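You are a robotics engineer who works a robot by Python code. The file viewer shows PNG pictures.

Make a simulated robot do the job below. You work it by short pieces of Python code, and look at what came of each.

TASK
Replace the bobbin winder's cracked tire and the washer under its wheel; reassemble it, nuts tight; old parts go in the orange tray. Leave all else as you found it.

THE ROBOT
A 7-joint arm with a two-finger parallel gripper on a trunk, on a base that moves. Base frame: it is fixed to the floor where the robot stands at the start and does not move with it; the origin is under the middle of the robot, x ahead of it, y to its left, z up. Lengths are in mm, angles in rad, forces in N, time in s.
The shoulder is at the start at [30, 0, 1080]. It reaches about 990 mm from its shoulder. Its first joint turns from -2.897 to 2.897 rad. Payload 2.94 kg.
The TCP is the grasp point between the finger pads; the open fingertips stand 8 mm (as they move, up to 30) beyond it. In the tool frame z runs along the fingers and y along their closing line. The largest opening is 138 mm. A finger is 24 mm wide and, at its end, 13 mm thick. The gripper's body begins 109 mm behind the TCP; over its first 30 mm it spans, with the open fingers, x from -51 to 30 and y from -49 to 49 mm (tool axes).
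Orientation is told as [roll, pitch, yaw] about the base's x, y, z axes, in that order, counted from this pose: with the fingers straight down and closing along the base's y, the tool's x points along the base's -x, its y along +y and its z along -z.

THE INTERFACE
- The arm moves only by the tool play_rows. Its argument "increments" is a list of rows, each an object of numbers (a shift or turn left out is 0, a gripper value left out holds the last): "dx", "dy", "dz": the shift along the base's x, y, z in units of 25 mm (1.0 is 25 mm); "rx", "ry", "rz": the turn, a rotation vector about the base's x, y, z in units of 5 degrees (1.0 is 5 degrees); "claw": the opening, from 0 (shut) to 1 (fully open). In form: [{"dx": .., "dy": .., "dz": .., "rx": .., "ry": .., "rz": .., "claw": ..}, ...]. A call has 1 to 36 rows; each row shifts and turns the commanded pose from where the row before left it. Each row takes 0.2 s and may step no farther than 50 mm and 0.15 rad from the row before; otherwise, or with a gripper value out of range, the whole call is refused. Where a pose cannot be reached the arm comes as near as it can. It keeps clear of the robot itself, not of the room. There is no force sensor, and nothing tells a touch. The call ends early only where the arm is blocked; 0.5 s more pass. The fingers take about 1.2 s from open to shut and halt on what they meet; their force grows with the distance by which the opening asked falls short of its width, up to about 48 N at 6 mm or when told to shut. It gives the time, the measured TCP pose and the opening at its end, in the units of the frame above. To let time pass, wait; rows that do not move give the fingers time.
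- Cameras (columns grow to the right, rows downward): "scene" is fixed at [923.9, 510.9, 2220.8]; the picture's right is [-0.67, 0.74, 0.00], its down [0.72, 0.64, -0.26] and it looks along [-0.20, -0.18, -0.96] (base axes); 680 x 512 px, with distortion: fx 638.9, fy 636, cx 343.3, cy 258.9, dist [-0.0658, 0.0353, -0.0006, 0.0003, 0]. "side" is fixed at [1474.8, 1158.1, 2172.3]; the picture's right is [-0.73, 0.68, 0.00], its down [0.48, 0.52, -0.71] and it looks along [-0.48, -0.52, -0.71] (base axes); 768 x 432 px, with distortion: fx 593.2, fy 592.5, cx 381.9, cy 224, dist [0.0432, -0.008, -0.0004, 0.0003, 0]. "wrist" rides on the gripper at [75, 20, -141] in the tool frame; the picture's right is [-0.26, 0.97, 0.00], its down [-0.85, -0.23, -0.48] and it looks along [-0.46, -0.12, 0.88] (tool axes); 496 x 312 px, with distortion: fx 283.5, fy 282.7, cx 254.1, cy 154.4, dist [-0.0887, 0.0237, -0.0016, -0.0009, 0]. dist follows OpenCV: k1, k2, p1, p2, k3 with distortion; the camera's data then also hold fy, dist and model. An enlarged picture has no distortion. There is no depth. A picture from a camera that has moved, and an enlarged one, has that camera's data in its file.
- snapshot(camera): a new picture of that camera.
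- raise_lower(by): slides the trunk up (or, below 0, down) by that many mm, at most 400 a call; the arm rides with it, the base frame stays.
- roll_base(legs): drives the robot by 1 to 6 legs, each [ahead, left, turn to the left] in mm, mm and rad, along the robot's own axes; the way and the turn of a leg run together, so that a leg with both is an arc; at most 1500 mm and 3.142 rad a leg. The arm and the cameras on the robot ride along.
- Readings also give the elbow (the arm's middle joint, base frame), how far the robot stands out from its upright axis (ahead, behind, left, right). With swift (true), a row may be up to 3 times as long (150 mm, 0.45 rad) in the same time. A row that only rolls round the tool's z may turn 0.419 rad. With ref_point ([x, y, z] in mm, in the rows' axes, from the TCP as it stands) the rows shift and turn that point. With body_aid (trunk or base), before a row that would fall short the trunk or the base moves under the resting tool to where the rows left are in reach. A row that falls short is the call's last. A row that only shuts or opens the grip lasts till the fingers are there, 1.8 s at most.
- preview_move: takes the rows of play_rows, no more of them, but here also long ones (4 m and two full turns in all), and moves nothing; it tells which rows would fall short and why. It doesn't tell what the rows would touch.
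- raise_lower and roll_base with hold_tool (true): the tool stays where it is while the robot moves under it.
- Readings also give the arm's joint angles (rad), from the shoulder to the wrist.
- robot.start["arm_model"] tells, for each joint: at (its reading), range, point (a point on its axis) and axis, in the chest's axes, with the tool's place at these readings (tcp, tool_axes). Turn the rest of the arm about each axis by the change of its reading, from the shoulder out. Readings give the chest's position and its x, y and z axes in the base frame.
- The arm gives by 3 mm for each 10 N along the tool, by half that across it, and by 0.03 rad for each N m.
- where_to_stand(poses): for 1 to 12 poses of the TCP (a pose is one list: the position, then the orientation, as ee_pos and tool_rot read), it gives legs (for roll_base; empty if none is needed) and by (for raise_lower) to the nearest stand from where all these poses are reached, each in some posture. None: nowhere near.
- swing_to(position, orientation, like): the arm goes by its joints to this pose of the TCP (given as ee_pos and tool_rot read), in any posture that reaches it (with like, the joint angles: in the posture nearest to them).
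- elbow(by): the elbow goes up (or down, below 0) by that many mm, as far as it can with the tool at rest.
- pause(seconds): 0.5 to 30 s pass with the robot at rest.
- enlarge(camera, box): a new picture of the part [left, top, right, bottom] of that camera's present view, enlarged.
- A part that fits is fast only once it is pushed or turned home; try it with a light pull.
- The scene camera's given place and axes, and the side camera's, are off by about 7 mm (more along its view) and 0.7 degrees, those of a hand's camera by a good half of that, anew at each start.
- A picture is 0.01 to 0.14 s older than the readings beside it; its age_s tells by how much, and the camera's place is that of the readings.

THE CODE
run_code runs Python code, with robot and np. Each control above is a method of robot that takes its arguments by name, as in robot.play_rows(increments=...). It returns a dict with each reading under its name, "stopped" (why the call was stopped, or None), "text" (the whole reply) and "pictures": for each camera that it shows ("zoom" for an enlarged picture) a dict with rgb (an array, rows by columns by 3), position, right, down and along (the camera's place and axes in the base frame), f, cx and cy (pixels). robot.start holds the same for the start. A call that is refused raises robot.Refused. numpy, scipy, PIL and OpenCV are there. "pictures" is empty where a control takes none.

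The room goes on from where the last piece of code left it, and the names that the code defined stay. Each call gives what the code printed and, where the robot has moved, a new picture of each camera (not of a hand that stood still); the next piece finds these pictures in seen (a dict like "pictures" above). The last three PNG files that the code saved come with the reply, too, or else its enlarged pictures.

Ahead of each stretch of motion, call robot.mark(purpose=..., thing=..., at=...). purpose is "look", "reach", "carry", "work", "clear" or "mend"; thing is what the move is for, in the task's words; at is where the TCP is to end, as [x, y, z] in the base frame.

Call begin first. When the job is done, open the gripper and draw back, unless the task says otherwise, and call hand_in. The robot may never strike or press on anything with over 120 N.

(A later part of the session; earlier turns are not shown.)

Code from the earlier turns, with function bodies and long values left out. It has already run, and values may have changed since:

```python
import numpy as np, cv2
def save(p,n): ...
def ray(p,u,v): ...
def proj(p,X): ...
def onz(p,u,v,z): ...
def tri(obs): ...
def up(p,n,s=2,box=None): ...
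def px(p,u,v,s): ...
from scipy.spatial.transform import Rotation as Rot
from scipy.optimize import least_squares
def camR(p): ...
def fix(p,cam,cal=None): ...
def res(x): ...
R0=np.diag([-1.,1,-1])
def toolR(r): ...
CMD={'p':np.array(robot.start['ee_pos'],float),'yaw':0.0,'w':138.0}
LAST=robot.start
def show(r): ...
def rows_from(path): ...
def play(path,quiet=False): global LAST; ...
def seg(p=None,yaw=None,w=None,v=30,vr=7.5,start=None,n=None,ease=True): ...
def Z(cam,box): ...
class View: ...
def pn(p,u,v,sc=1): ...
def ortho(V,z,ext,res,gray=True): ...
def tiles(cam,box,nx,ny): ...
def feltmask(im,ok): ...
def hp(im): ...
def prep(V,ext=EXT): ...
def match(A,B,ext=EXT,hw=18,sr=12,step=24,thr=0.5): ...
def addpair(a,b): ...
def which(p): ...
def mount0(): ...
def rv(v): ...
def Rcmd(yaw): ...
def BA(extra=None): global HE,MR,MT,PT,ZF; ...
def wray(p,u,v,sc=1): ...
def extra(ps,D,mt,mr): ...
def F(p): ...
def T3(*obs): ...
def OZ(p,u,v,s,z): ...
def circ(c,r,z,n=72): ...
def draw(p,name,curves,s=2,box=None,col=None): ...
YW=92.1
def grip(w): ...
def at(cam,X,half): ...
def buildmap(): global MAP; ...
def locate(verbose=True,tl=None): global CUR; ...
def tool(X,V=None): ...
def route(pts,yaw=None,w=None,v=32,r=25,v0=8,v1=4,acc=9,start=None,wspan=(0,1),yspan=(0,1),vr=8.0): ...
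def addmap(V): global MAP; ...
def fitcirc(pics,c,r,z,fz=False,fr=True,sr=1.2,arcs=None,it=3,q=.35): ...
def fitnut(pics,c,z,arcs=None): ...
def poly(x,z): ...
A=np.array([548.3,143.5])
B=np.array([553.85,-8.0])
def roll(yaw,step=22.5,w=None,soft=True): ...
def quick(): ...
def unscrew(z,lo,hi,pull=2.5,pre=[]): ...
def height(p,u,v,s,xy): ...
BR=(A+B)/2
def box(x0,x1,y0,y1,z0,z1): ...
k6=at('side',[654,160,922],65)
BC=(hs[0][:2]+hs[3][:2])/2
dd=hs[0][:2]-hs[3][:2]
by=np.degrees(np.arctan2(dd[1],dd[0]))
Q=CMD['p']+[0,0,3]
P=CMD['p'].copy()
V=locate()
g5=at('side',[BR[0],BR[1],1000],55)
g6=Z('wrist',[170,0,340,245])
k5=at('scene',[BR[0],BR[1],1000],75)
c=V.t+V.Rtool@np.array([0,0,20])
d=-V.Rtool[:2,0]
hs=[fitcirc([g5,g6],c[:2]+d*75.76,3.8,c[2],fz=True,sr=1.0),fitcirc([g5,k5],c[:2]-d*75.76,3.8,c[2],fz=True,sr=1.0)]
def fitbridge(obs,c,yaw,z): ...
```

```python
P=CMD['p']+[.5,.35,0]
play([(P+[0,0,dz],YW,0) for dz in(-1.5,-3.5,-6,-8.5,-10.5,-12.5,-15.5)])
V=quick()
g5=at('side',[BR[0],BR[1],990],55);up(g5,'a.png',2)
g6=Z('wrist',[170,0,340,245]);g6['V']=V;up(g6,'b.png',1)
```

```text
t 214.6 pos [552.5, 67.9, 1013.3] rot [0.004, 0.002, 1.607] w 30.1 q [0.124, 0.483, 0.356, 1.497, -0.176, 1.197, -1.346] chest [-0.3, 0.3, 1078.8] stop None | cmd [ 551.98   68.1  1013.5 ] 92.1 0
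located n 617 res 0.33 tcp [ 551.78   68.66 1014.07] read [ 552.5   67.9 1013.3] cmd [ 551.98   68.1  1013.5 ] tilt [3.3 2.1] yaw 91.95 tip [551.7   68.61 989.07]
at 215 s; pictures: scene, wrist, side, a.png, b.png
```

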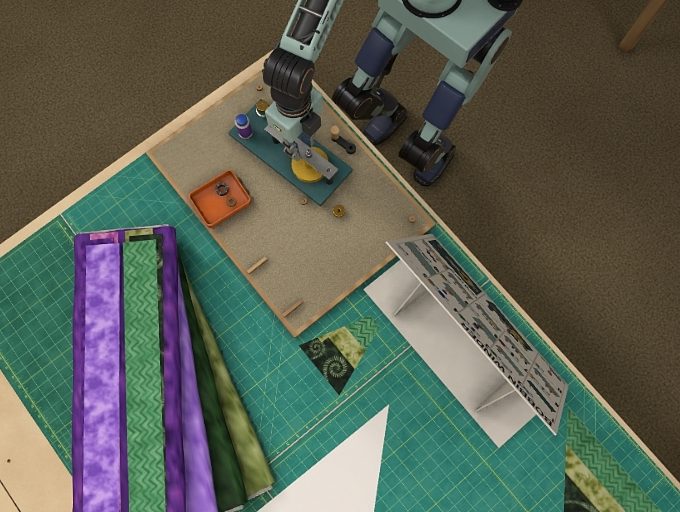

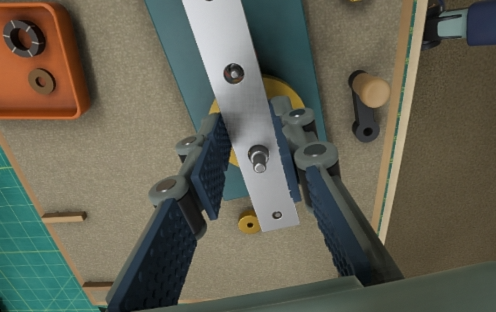

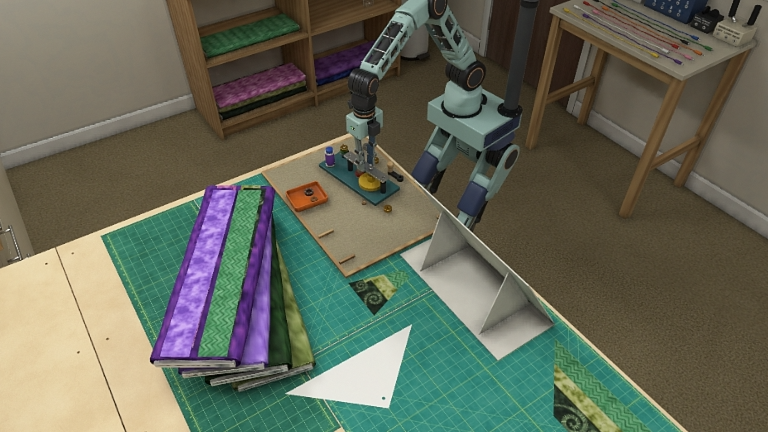

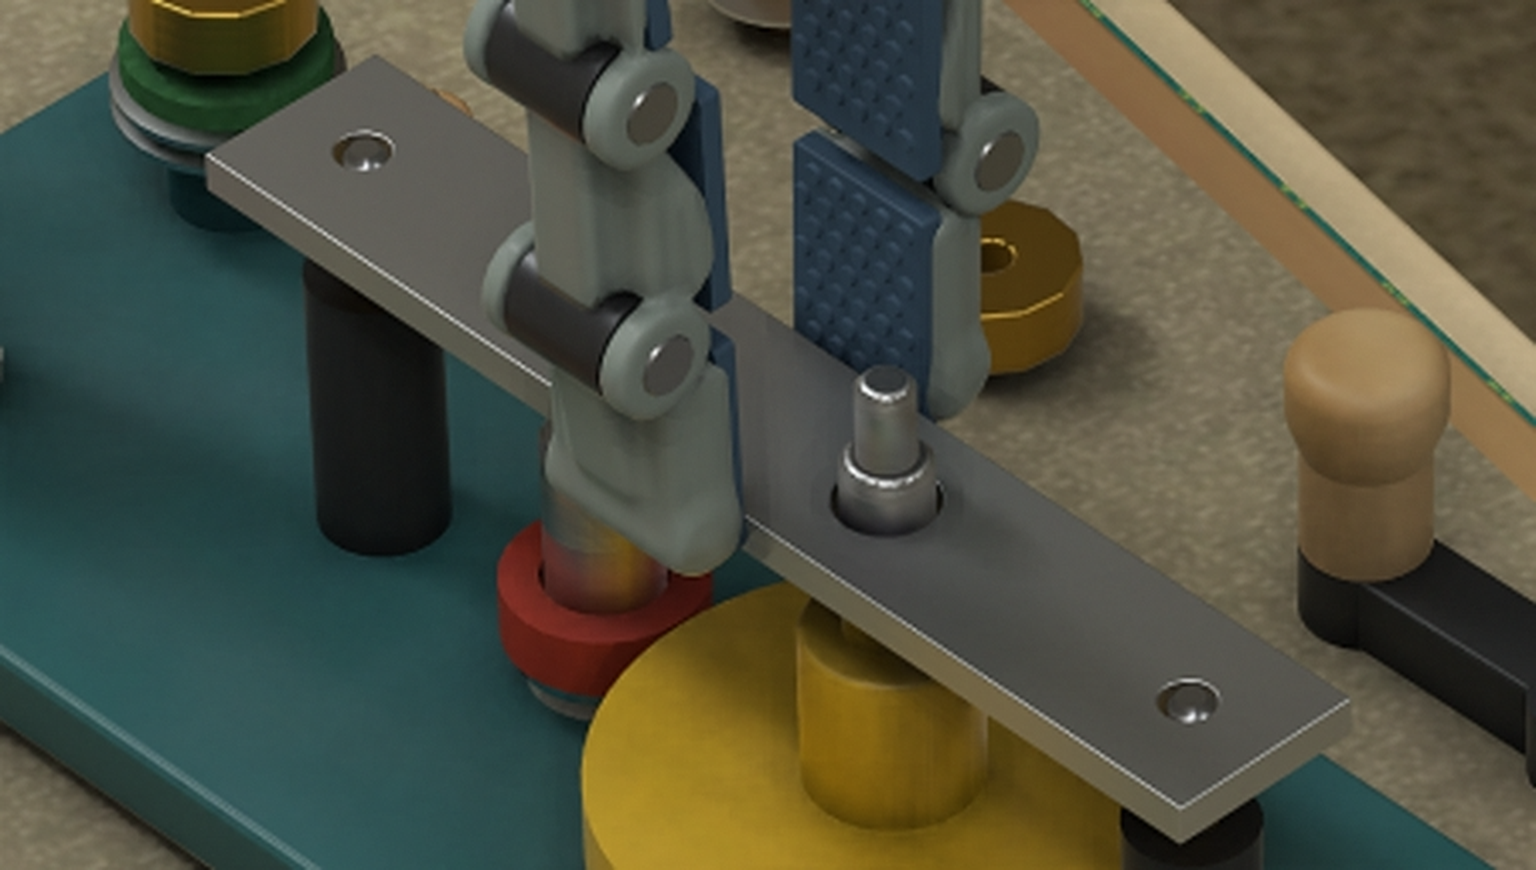

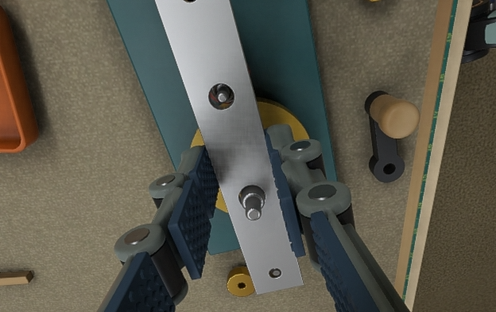

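```python
P=CMD['p']+[-.45,-.15,0]
play([(P+[0,0,dz],YW,0) for dz in(-2,-4.5,-7.5,-11,-13.8,-15.6)])
V=quick()
g5=at('side',[BR[0],BR[1],980],55);up(g5,'a.png',2)
k7=at('scene',[585,205,925],25);k8=at('side',[585,205,925],22);up(k7,'b.png',1)
na=fitcirc([k7,k8],[584.8,204.4],3.6,930.6,fz=True,sr=.9)
nn=fitnut([k7,k8],na,930.5)
```

```text
t 216.0 pos [551.7, 67.0, 1000.4] rot [0.004, 0.002, 1.607] w 30.1 q [0.124, 0.496, 0.353, 1.522, -0.182, 1.161, -1.342] chest [-0.7, 0.3, 1078.9] stop None | cmd [551.52  67.95 997.9 ] 92.1 0
located n 595 res 0.31 tcp [ 551.52   68.19 1000.07] read [ 551.7   67.  1000.4] cmd [551.52  67.95 997.9 ] tilt [2.4 1.9] yaw 91.96 tip [551.46  68.14 975.07]
circle [584.97 203.7    3.37 930.11] n 231 med 0.094
nut [585.08 203.78  12.41  24.95] med 0.056
at 216 s; pictures: scene, wrist, side, a.png, b.png
```

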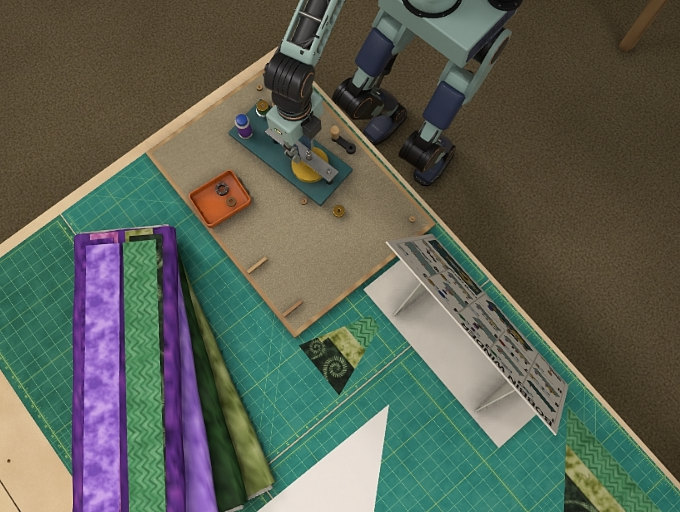

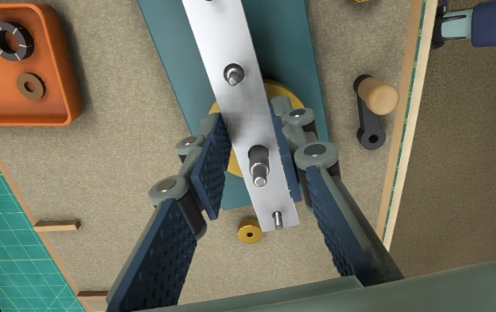

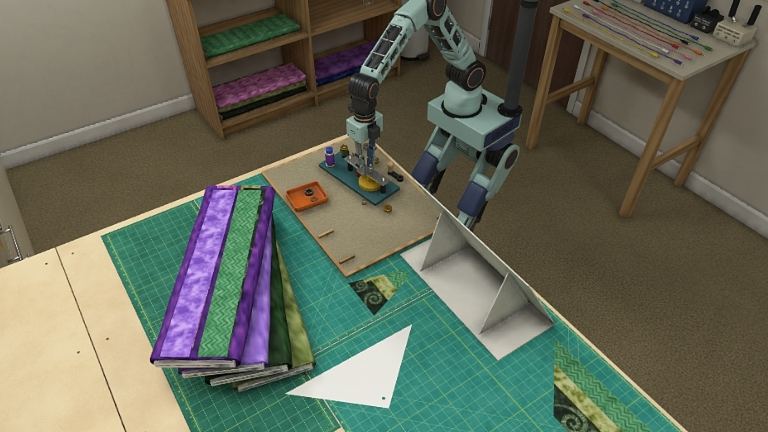

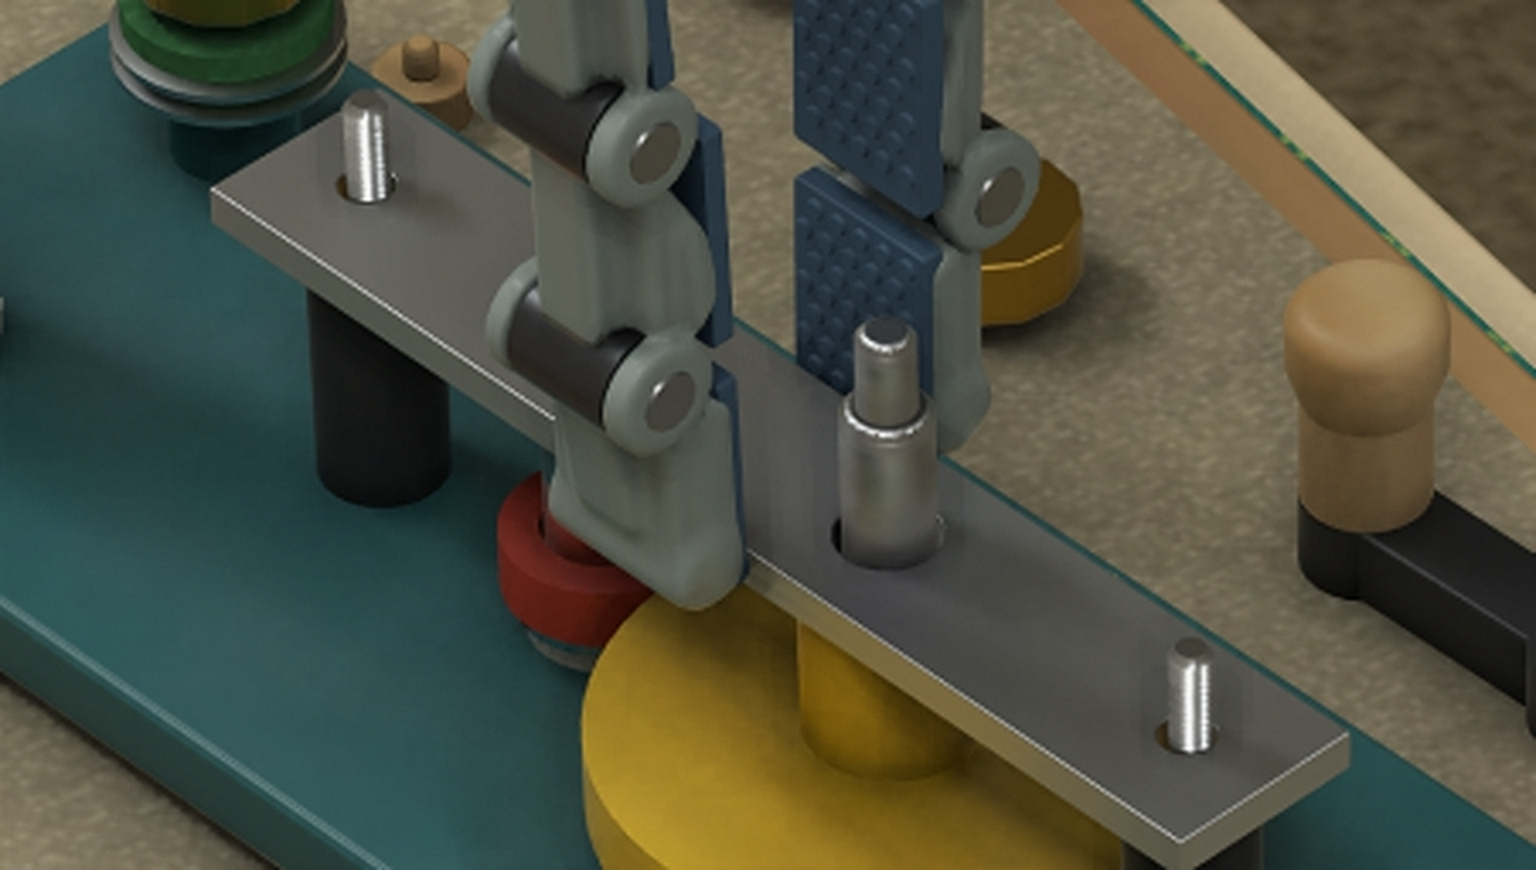

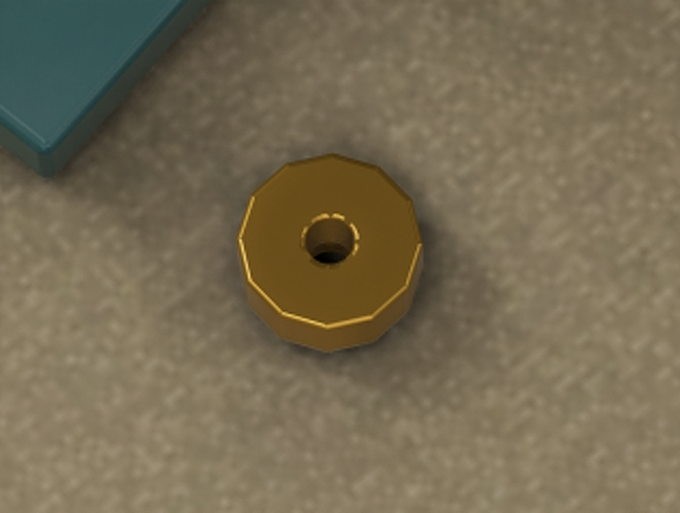

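```python
robot.mark(purpose='clear',thing='bridge',at=[551.5,68,1040])
Q=CMD['p']+[0,0,1.2]
play([(Q,YW,0),(Q,YW,42)])
robot.mark(purpose='reach',thing='second bridge nut',at=[585.05,203.75,944.7])
play(route([[Q[0],Q[1],1052],[585.4,204.0,1048],[585.4,204.0,944.4]],w=36,r=[22,45],v1=3,wspan=(.4,.7)))
V=locate()
g6=Z('wrist',[200,85,310,165]);g6['V']=V;up(g6,'b.png',1)
g7=at('side',[B[0],B[1]+20,980],30);up(g7,'a.png',2)
g8=at('scene',[B[0],B[1]+20,980],35);up(g8,'c.png',2)
```

```text
t 216.7 pos [551.7, 66.9, 1000.3] rot [0.004, 0.002, 1.607] w 42.0 q [0.124, 0.496, 0.353, 1.522, -0.18, 1.162, -1.342] chest [-0.5, 0.3, 1078.8] stop None | cmd [551.52  67.95 999.1 ] 92.1 42
t 219.5 pos [585.8, 203.4, 943.5] rot [0.0, 0.0, 1.606] w 36.9 q [-0.138, 0.73, 0.353, 1.299, -0.255, 1.157, -1.096] chest [-0.5, 0.3, 1078.8] stop None | cmd [585.4 204.  944.4] 92.1 36.0
located n 528 res 0.22 tcp [585.01 203.04 944.54] read [585.8 203.4 943.5] cmd [585.4 204.  944.4] tilt [-0.9  0.1] yaw 91.97 tip [585.04 203.04 919.54]
at 220 s; pictures: scene, wrist, side, b.png, a.png, c.png
```

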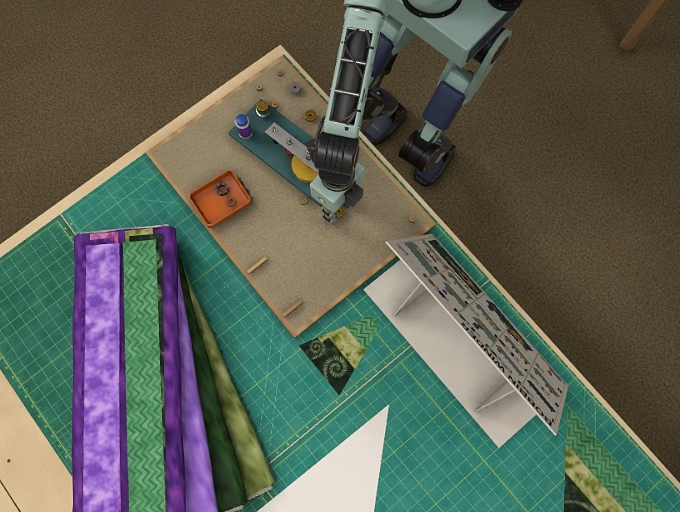

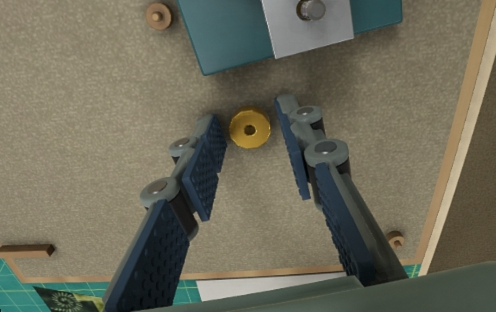

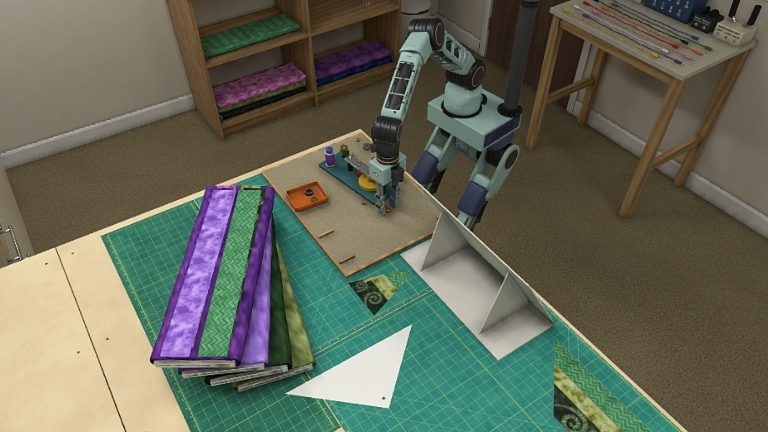

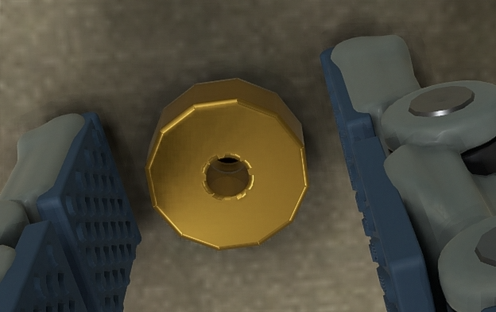

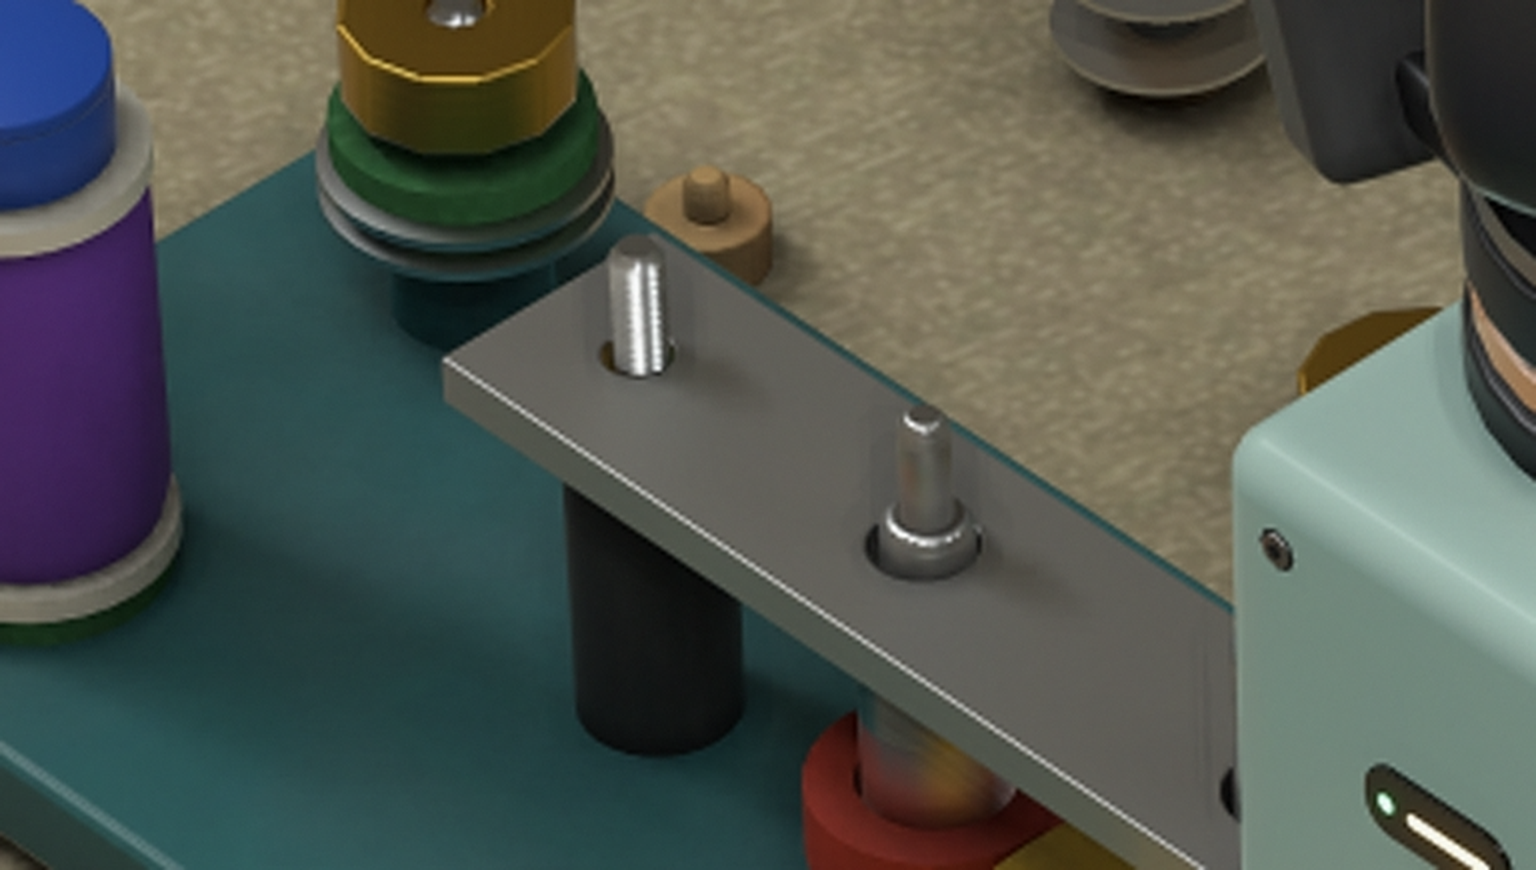

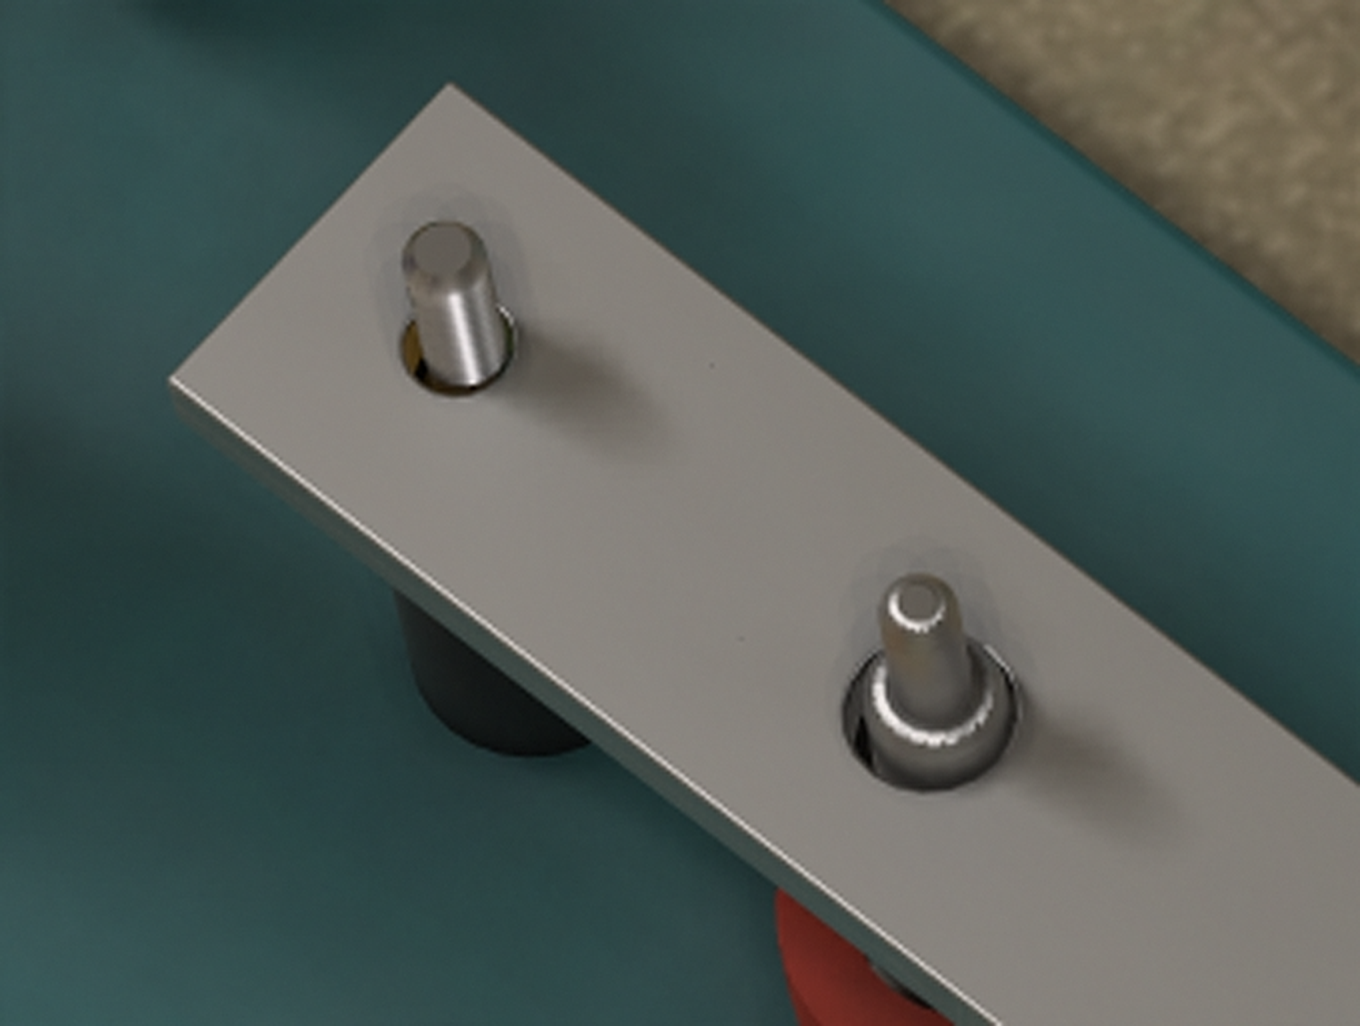

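```python
print('corner',T3((g8,170,379,2),(g7,444,361,2)),'studB',T3((g8,442,248,2),(g7,636,245,2)),'spindle',T3((g8,916,598,2),(g7,921,414,2)))
Q=CMD['p']+[0,.7,0]
play([(Q,YW,31),(Q,YW,0)])
V=quick()
g6=Z('wrist',[200,85,310,165]);g6['V']=V
x=fitnut([g6],[585,203.8],930.4,arcs=[[(40,140)]]);xh=fitcirc([g6],[585,203.8],3.4,930.3,sr=.9);NIN=tool([xh[0],xh[1],930.3]);print(NIN)
robot.mark(purpose='carry',thing='second bridge nut',at=[A[0],A[1],1012])
a0=A+[.4,.1]
path=route([[Q[0],Q[1],1040],[a0[0],a0[1],1040],[a0[0],a0[1],1024]],yaw=194,r=[45,12],v0=4,v1=3,yspan=(.15,.95))
play(path)
V=locate()
g5=at('side',[A[0],A[1],1000],25);up(g5,'a.png',2)
g6=Z('wrist',[210,85,300,165]);g6['V']=V;up(g6,'b.png',2)
c=V.t+V.Rtool@NIN;print(c)
xh=fitcirc([g6],c,3.4,c[2],sr=.9)
```

```text
corner (array([569.33, -21.66, 978.06]), array([0.12, 0.12])) studB (array([553.99,  -8.09, 992.97]), array([0.08, 0.08])) spindle (array([552.34,  35.06, 995.63]), array([0.01, 0.01]))
t 220.7 pos [585.5, 205.6, 945.4] rot [0.0, 0.0, 1.606] w 24.0 q [-0.14, 0.731, 0.354, 1.293, -0.255, 1.161, -1.094] chest [-0.5, 0.3, 1078.8] stop None | cmd [585.4 204.7 944.4] 92.1 0
located n 543 res 0.24 tcp [585.09 204.5  945.7 ] read [585.5 205.6 945.4] cmd [585.4 204.7 944.4] tilt [-1.3  0.1] yaw 91.96 tip [585.13 204.5  920.7 ]
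nut [584.99 203.9   12.2   24.79] med 0.018
circle [585.14 203.76   3.44 930.3 ] n 104 med 0.084
[ 0.74  0.   15.4 ]
t 224.4 pos [549.8, 144.3, 1025.3] rot [0.002, 0.004, -2.897] w 24.0 q [0.229, 0.585, 0.754, 1.433, -0.408, 1.281, -2.829] chest [-0.5, 0.3, 1078.8] stop None | cmd [ 548.7  143.6 1024. ] 194.0 0.0
located n 402 res 0.28 tcp [ 548.98  143.72 1025.02] read [ 549.8  144.3 1025.3] cmd [ 548.7  143.6 1024. ] tilt [0.8 2.8] yaw -165.99 tip [ 549.05  143.71 1000.02]
[ 549.7413139   143.89455459 1009.61851424]
circle [ 549.44  143.83    3.66 1009.62] n 91 med 0.079
at 224 s; pictures: scene, wrist, side, a.png, b.png
```

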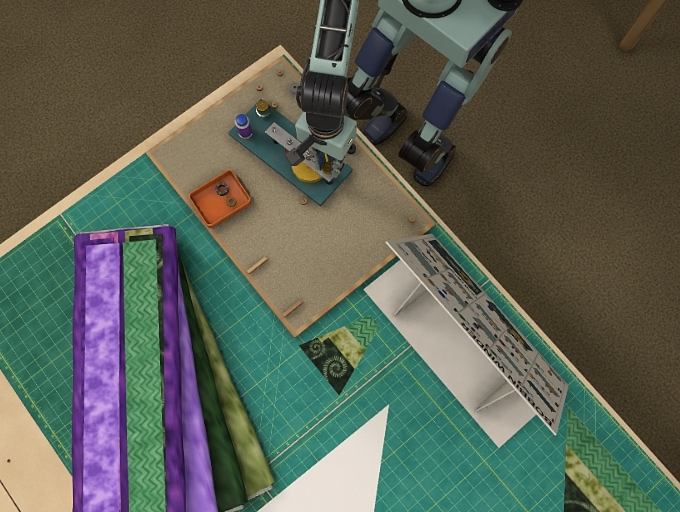

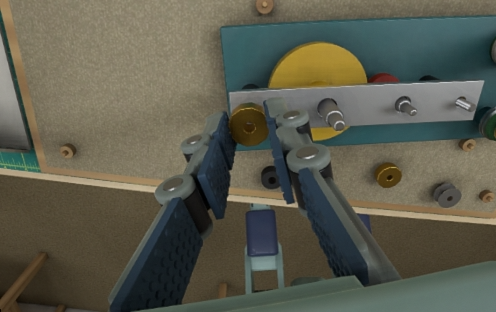

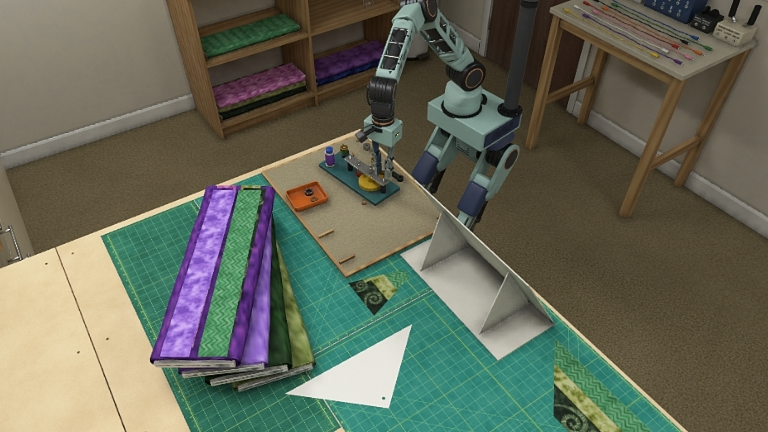

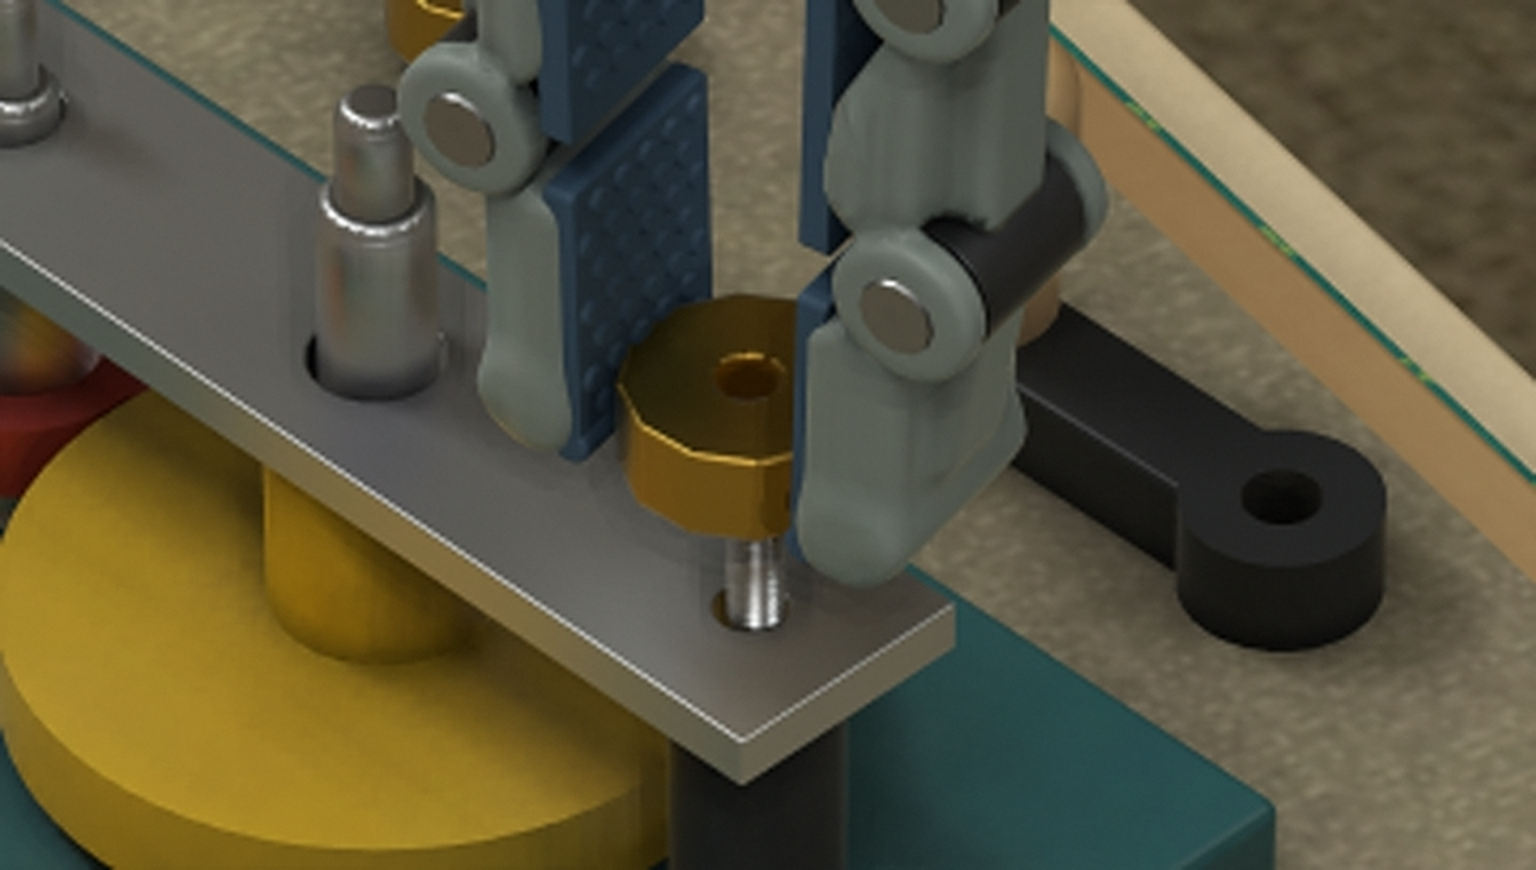

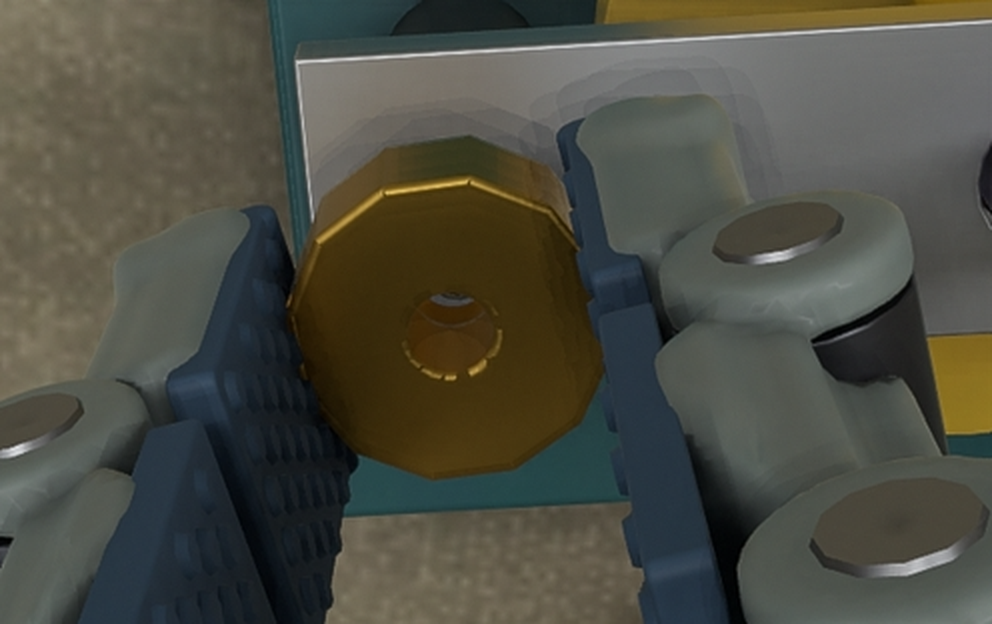

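```python
nc=T3((g6,452,335,2),(g5,749,377,2));print(nc,tool(nc[0]));NIN=tool(nc[0])
P=CMD['p']+[A[0]-nc[0][0]-.1,A[1]-nc[0][1],0]
play([(P+[0,0,dz],194,0) for dz in(-.8,-2,-3.5,-5.5,-8)])
V=quick();c=V.t+V.Rtool@NIN;print('nut',c.round(2),'lag',(V.t[2]-CMD['p'][2]).round(2))
g6=Z('wrist',[210,85,300,165]);g6['V']=V;up(g6,'b.png',1)
if V.t[2]-CMD['p'][2]<2:
    play([(P+[0,0,dz],194,0) for dz in(-10.5,-12.5,-14.3)])
    V=quick();c=V.t+V.Rtool@NIN;print('nut',c.round(2),'lag',(V.t[2]-CMD['p'][2]).round(2))
g5=at('side',[A[0],A[1],1000],25);up(g5,'a.png',1)
g6=Z('wrist',[210,85,300,165]);g6['V']=V;up(g6,'c.png',1)
```

```text
(array([ 549.45,  143.65, 1009.21]), array([0., 0.])) [ 0.4   0.17 15.81]
t 225.8 pos [547.8, 143.0, 1016.4] rot [0.002, 0.004, -2.899] w 24.0 q [0.232, 0.586, 0.75, 1.457, -0.41, 1.257, -2.822] chest [-0.5, 0.3, 1078.8] stop None | cmd [ 547.45  143.45 1016.  ] 194 0
located n 388 res 0.26 tcp [ 547.16  143.06 1016.31] read [ 547.8  143.  1016.4] cmd [ 547.45  143.45 1016.  ] tilt [0.8 1.8] yaw -166.05 tip [547.21 143.05 991.31]
nut [ 547.62  142.99 1000.5 ] lag 0.31
t 226.6 pos [547.6, 143.6, 1011.7] rot [0.002, 0.004, -2.899] w 24.0 q [0.23, 0.592, 0.749, 1.463, -0.414, 1.246, -2.82] chest [-0.7, 0.3, 1078.9] stop None | cmd [ 547.45  143.45 1009.7 ] 194 0
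located n 382 res 0.26 tcp [ 547.37  143.32 1012.38] read [ 547.6  143.6 1011.7] cmd [ 547.45  143.45 1009.7 ] tilt [0.6 2.3] yaw -166.05 tip [547.42 143.32 987.38]
nut [547.83 143.25 996.57] lag 2.68
at 227 s; pictures: scene, wrist, side, b.png, a.png, c.png
```

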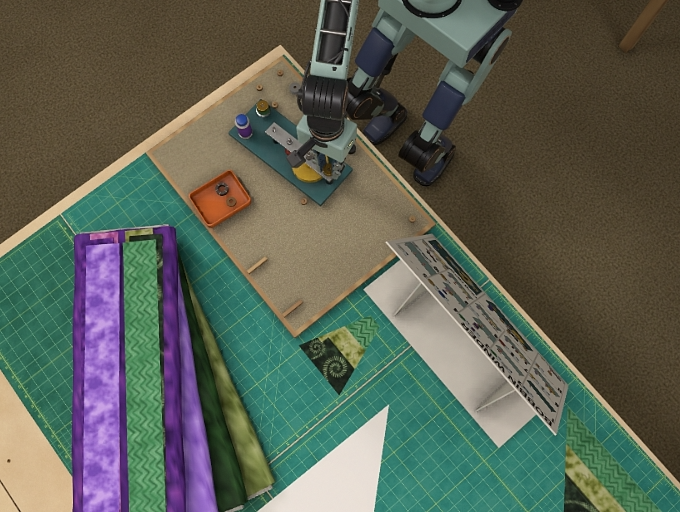

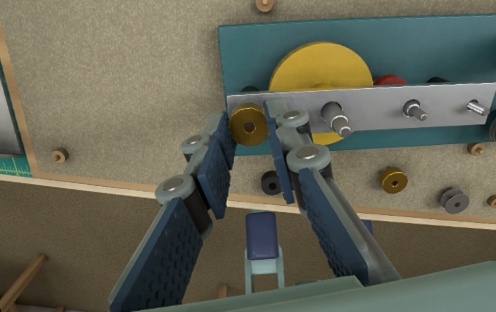

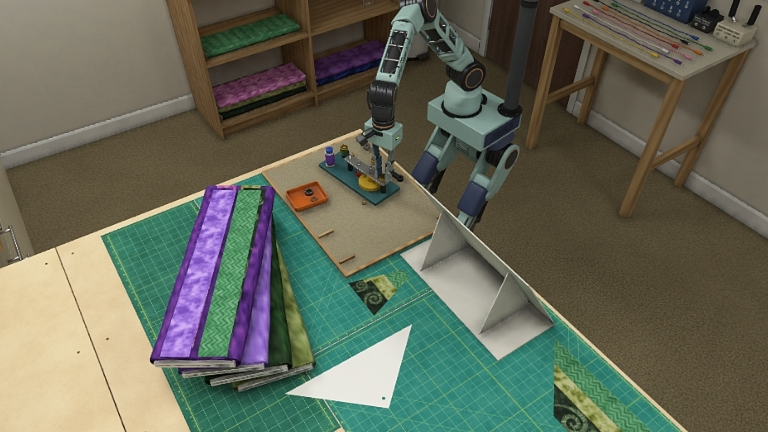

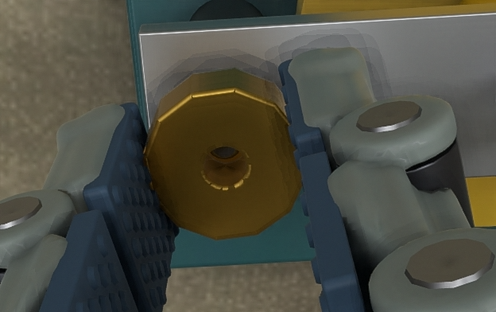

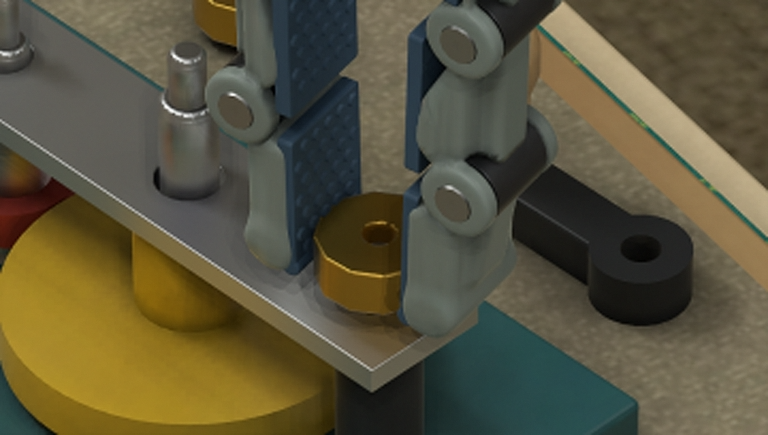

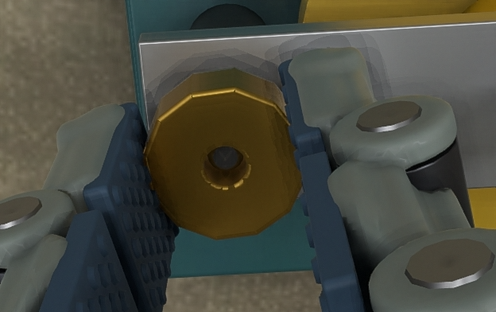

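```python
robot.mark(purpose='work',thing='second bridge nut',at=[A[0],A[1],1007])
def stroke(Q,y0,y1,first=8,step=23.0):
    sg=np.sign(y1-y0);b=[(Q,y0+sg*first,0)]
    n=int(np.ceil((abs(y1-y0)-first)/step))+1;wt=np.ones(n);wt[-1]=.45;s=np.cumsum(wt)/wt.sum()
    return b+[(Q,y0+sg*first+(y1-y0-sg*first)*k,0) for k in s]
Q=np.array([548.5,143.6,1009.5])
play(stroke(Q,194,-166))
V=quick();c=V.t+V.Rtool@NIN;print('nut',c.round(2),'lag',(V.t[2]-CMD['p'][2]).round(2))
g5=at('side',[A[0],A[1],1000],25);up(g5,'a.png',1)
g6=Z('wrist',[210,85,300,165]);g6['V']=V;up(g6,'c.png',1)
```

```text
t 230.6 pos [548.3, 142.9, 1011.7] rot [0.0, -0.003, -2.904] w 24.0 q [-0.627, 0.543, -0.524, 1.454, 0.278, 1.222, 2.976] chest [-0.5, 0.3, 1080.0] stop None | cmd [ 548.5  143.6 1009.5] -166.0 0
located n 384 res 0.27 tcp [ 547.53  143.32 1011.4 ] read [ 548.3  142.9 1011.7] cmd [ 548.5  143.6 1009.5] tilt [-0.8 -3.7] yaw -166.31 tip [547.43 143.32 986.4 ]
nut [547.9  143.25 995.59] lag 1.9
at 231 s; pictures: scene, wrist, side, a.png, c.png
```

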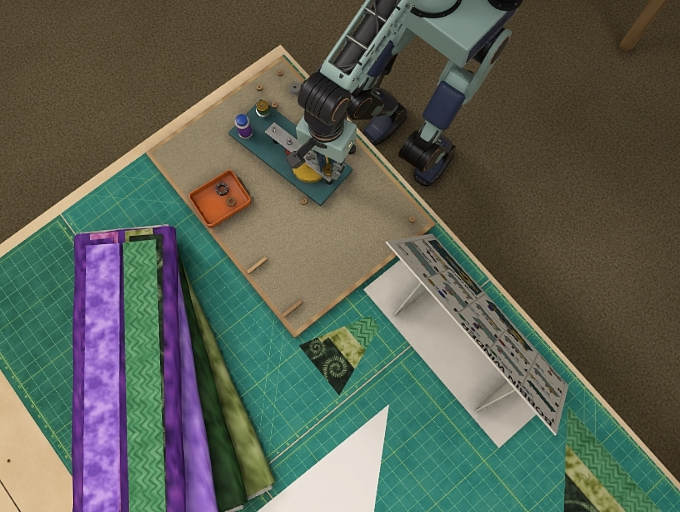

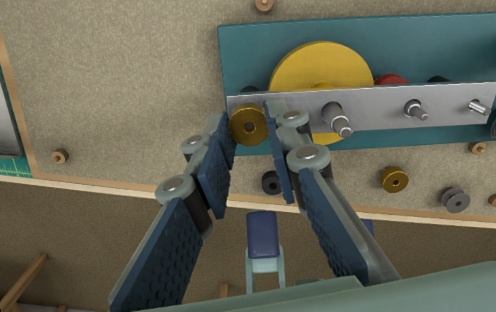

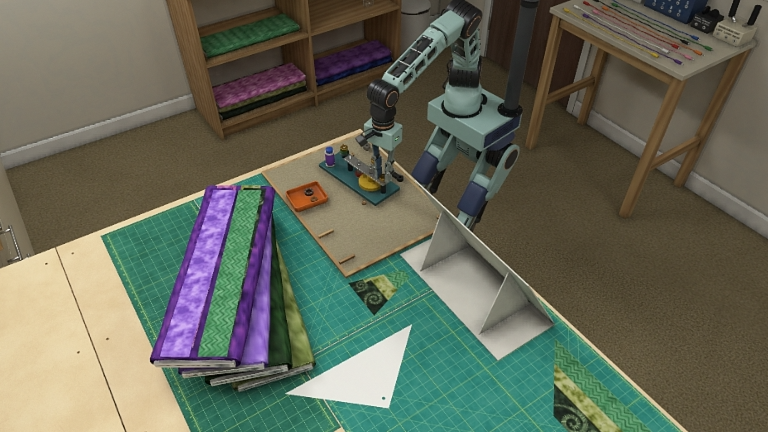

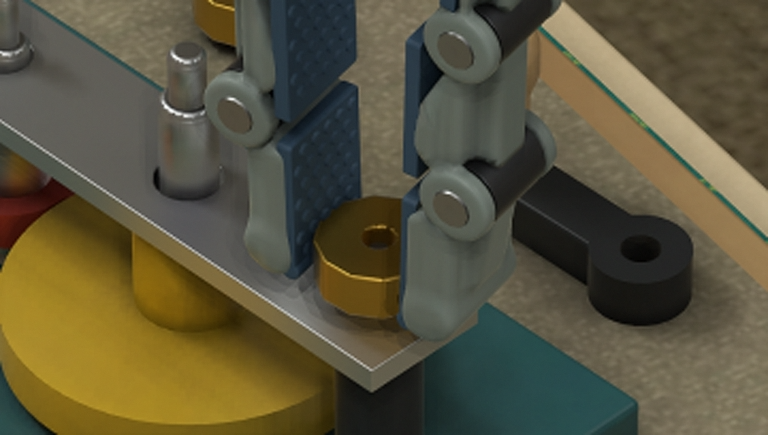

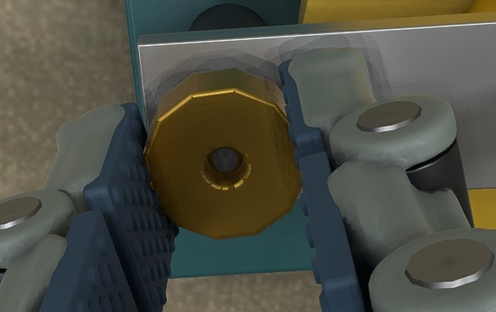

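```python
def regrip(P,hi):
    y=CMD['yaw']
    play([(CMD['p'].copy(),y,34)],quiet=True)
    a=[(P,yy,34) for _,yy,_ in stroke(P,y,hi)]+[(P,hi,0)]
    play(a,quiet=True);return LAST['gripper_width']
def nutstate(c,label=''):
    V=quick();g=Z('wrist',[210,85,300,165]);g['V']=V
    yaw=np.degrees(Rot.from_matrix(V.Rtool@R0).as_euler('xyz')[2]);lagy=(yaw-CMD['yaw']+180)%360-180
    x=fitnut([g],c,V.t[2]-14.5,arcs=[[(yaw-55,yaw+50)]])
    print(label,'z',V.t[2].round(2),'yaw lag',lagy.round(2),'nut in hand',((x[3]-yaw)%30).round(1),'w',LAST['gripper_width'])
    return V,g
a0=A+[.35,.1]
for z,end in((1009.6,-166),(1008.6,-166),(1007.6,-106)):
    P=np.r_[a0,z];w=regrip(P,194)
    play(stroke(P-[0,0,1.1],194,end),quiet=True)
    V,g6=nutstate(A,'grip %.1f'%w)
g5=at('side',[A[0],A[1],1000],25);up(g5,'a.png',1);up(g6,'c.png',1)
```

```text
located n 386 res 0.26 tcp [ 548.49  143.59 1009.86] read [ 550.3  143.8 1008.9] cmd [ 548.65  143.6  1008.5 ] tilt [0.3 3.3] yaw -165.9 tip [548.57 143.6  984.86]
nut [548.34 143.4   12.41   6.12] med 0.015
grip 24.0 z 1009.86 yaw lag 0.1 nut in hand 22.0 w 24.0
located n 379 res 0.25 tcp [ 548.1  143.5 1008.9] read [ 547.6  144.2 1008.5] cmd [ 548.65  143.6  1007.5 ] tilt [ 0.4 -1.9] yaw -166.15 tip [548.06 143.47 983.9 ]
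nut [548.36 143.39  12.41   6.14] med 0.016
grip 24.1 z 1008.9 yaw lag -0.15 nut in hand 22.3 w 24.1
located n 599 res 0.29 tcp [ 548.31  143.93 1008.08] read [ 548.3  143.8 1007.1] cmd [ 548.65  143.6  1006.5 ] tilt [0.2 0.5] yaw -105.85 tip [548.32 143.94 983.08]
nut [548.3  143.53  12.32   6.66] med 0.025
grip 23.9 z 1008.08 yaw lag 0.15 nut in hand 22.5 w 23.9
at 258 s; pictures: scene, wrist, side, a.png, c.png
```

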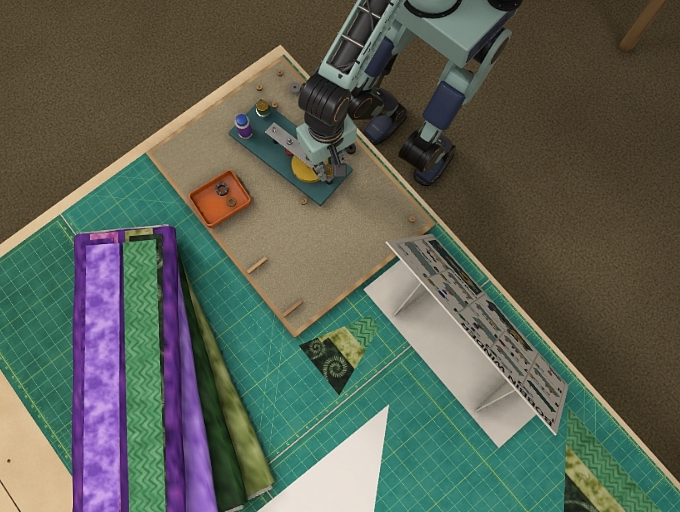

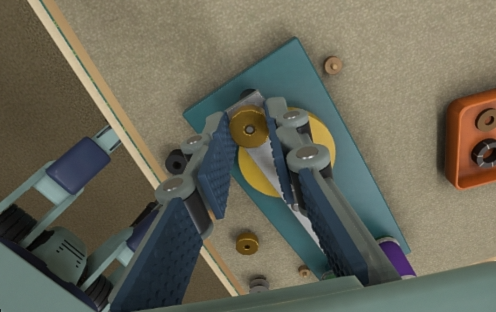

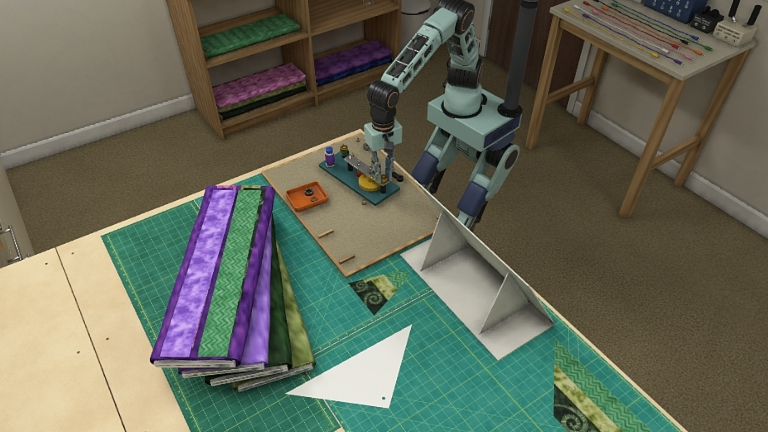

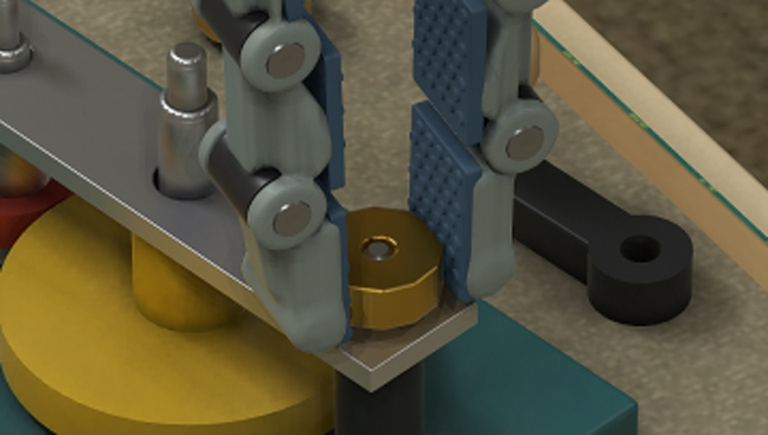

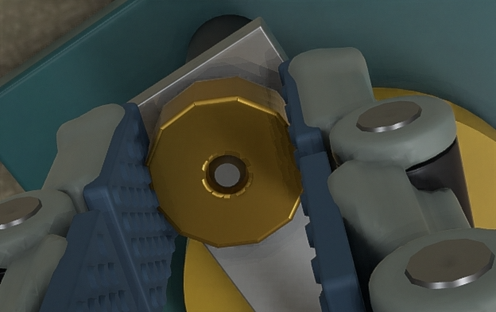

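```python
def state(c):
    V=locate(verbose=False,tl=tiles('wrist',[0,0,496,270],2,2));g=Z('wrist',[210,85,300,165]);g['V']=V
    yaw=np.degrees(Rot.from_matrix(V.Rtool@R0).as_euler('xyz')[2]);lagy=(yaw-CMD['yaw']+180)%360-180
    import io,contextlib
    with contextlib.redirect_stdout(io.StringIO()):
        x=fitnut([g],c,V.t[2]-15,arcs=[[(yaw-55,yaw+50)]])
    ih=(x[3]-yaw)%30
    print('cmd yaw',round(CMD['yaw'],1),'z',V.t[2].round(2),'lag',lagy.round(2),'in hand',ih.round(1),'nut',x[[0,1,3]].round(2),'w',LAST['gripper_width'],'q7',LAST['joint angles'][6])
    return lagy,ih,g
P=CMD['p'].copy()
for y in(-130,-148,-160,-170,-180,-190):
    y0=CMD['yaw'];play([(P,(y0+y)/2,0),(P,y,0)],quiet=True)
    lagy,ih,g6=state(A)
    if lagy>0.6 or abs(ih-22.4)>1.2:break
g5=at('side',[A[0],A[1],1000],25);up(g5,'a.png',1);up(g6,'c.png',1)
```

```text
cmd yaw -130 z 1007.95 lag 0.08 in hand 22.6 nut [548.2  143.35  12.68] w 23.9 q7 2.389
cmd yaw -148 z 1007.88 lag 0.11 in hand 22.5 nut [548.13 143.38  24.59] w 23.9 q7 2.677
cmd yaw -160 z 1007.87 lag -0.07 in hand 22.3 nut [548.12 143.42  12.23] w 23.9 q7 2.873
cmd yaw -170 z 1007.87 lag 0.27 in hand 22.2 nut [548.17 143.42   2.52] w 23.9 q7 3.012
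cmd yaw -180 z 1007.86 lag 0.52 in hand 22.0 nut [548.2  143.41  22.53] w 23.9 q7 3.007
cmd yaw -190 z 1007.85 lag 0.59 in hand 22.7 nut [547.99 143.34  13.33] w 23.9 q7 3.004
at 262 s; pictures: scene, wrist, side, a.png, c.png
```

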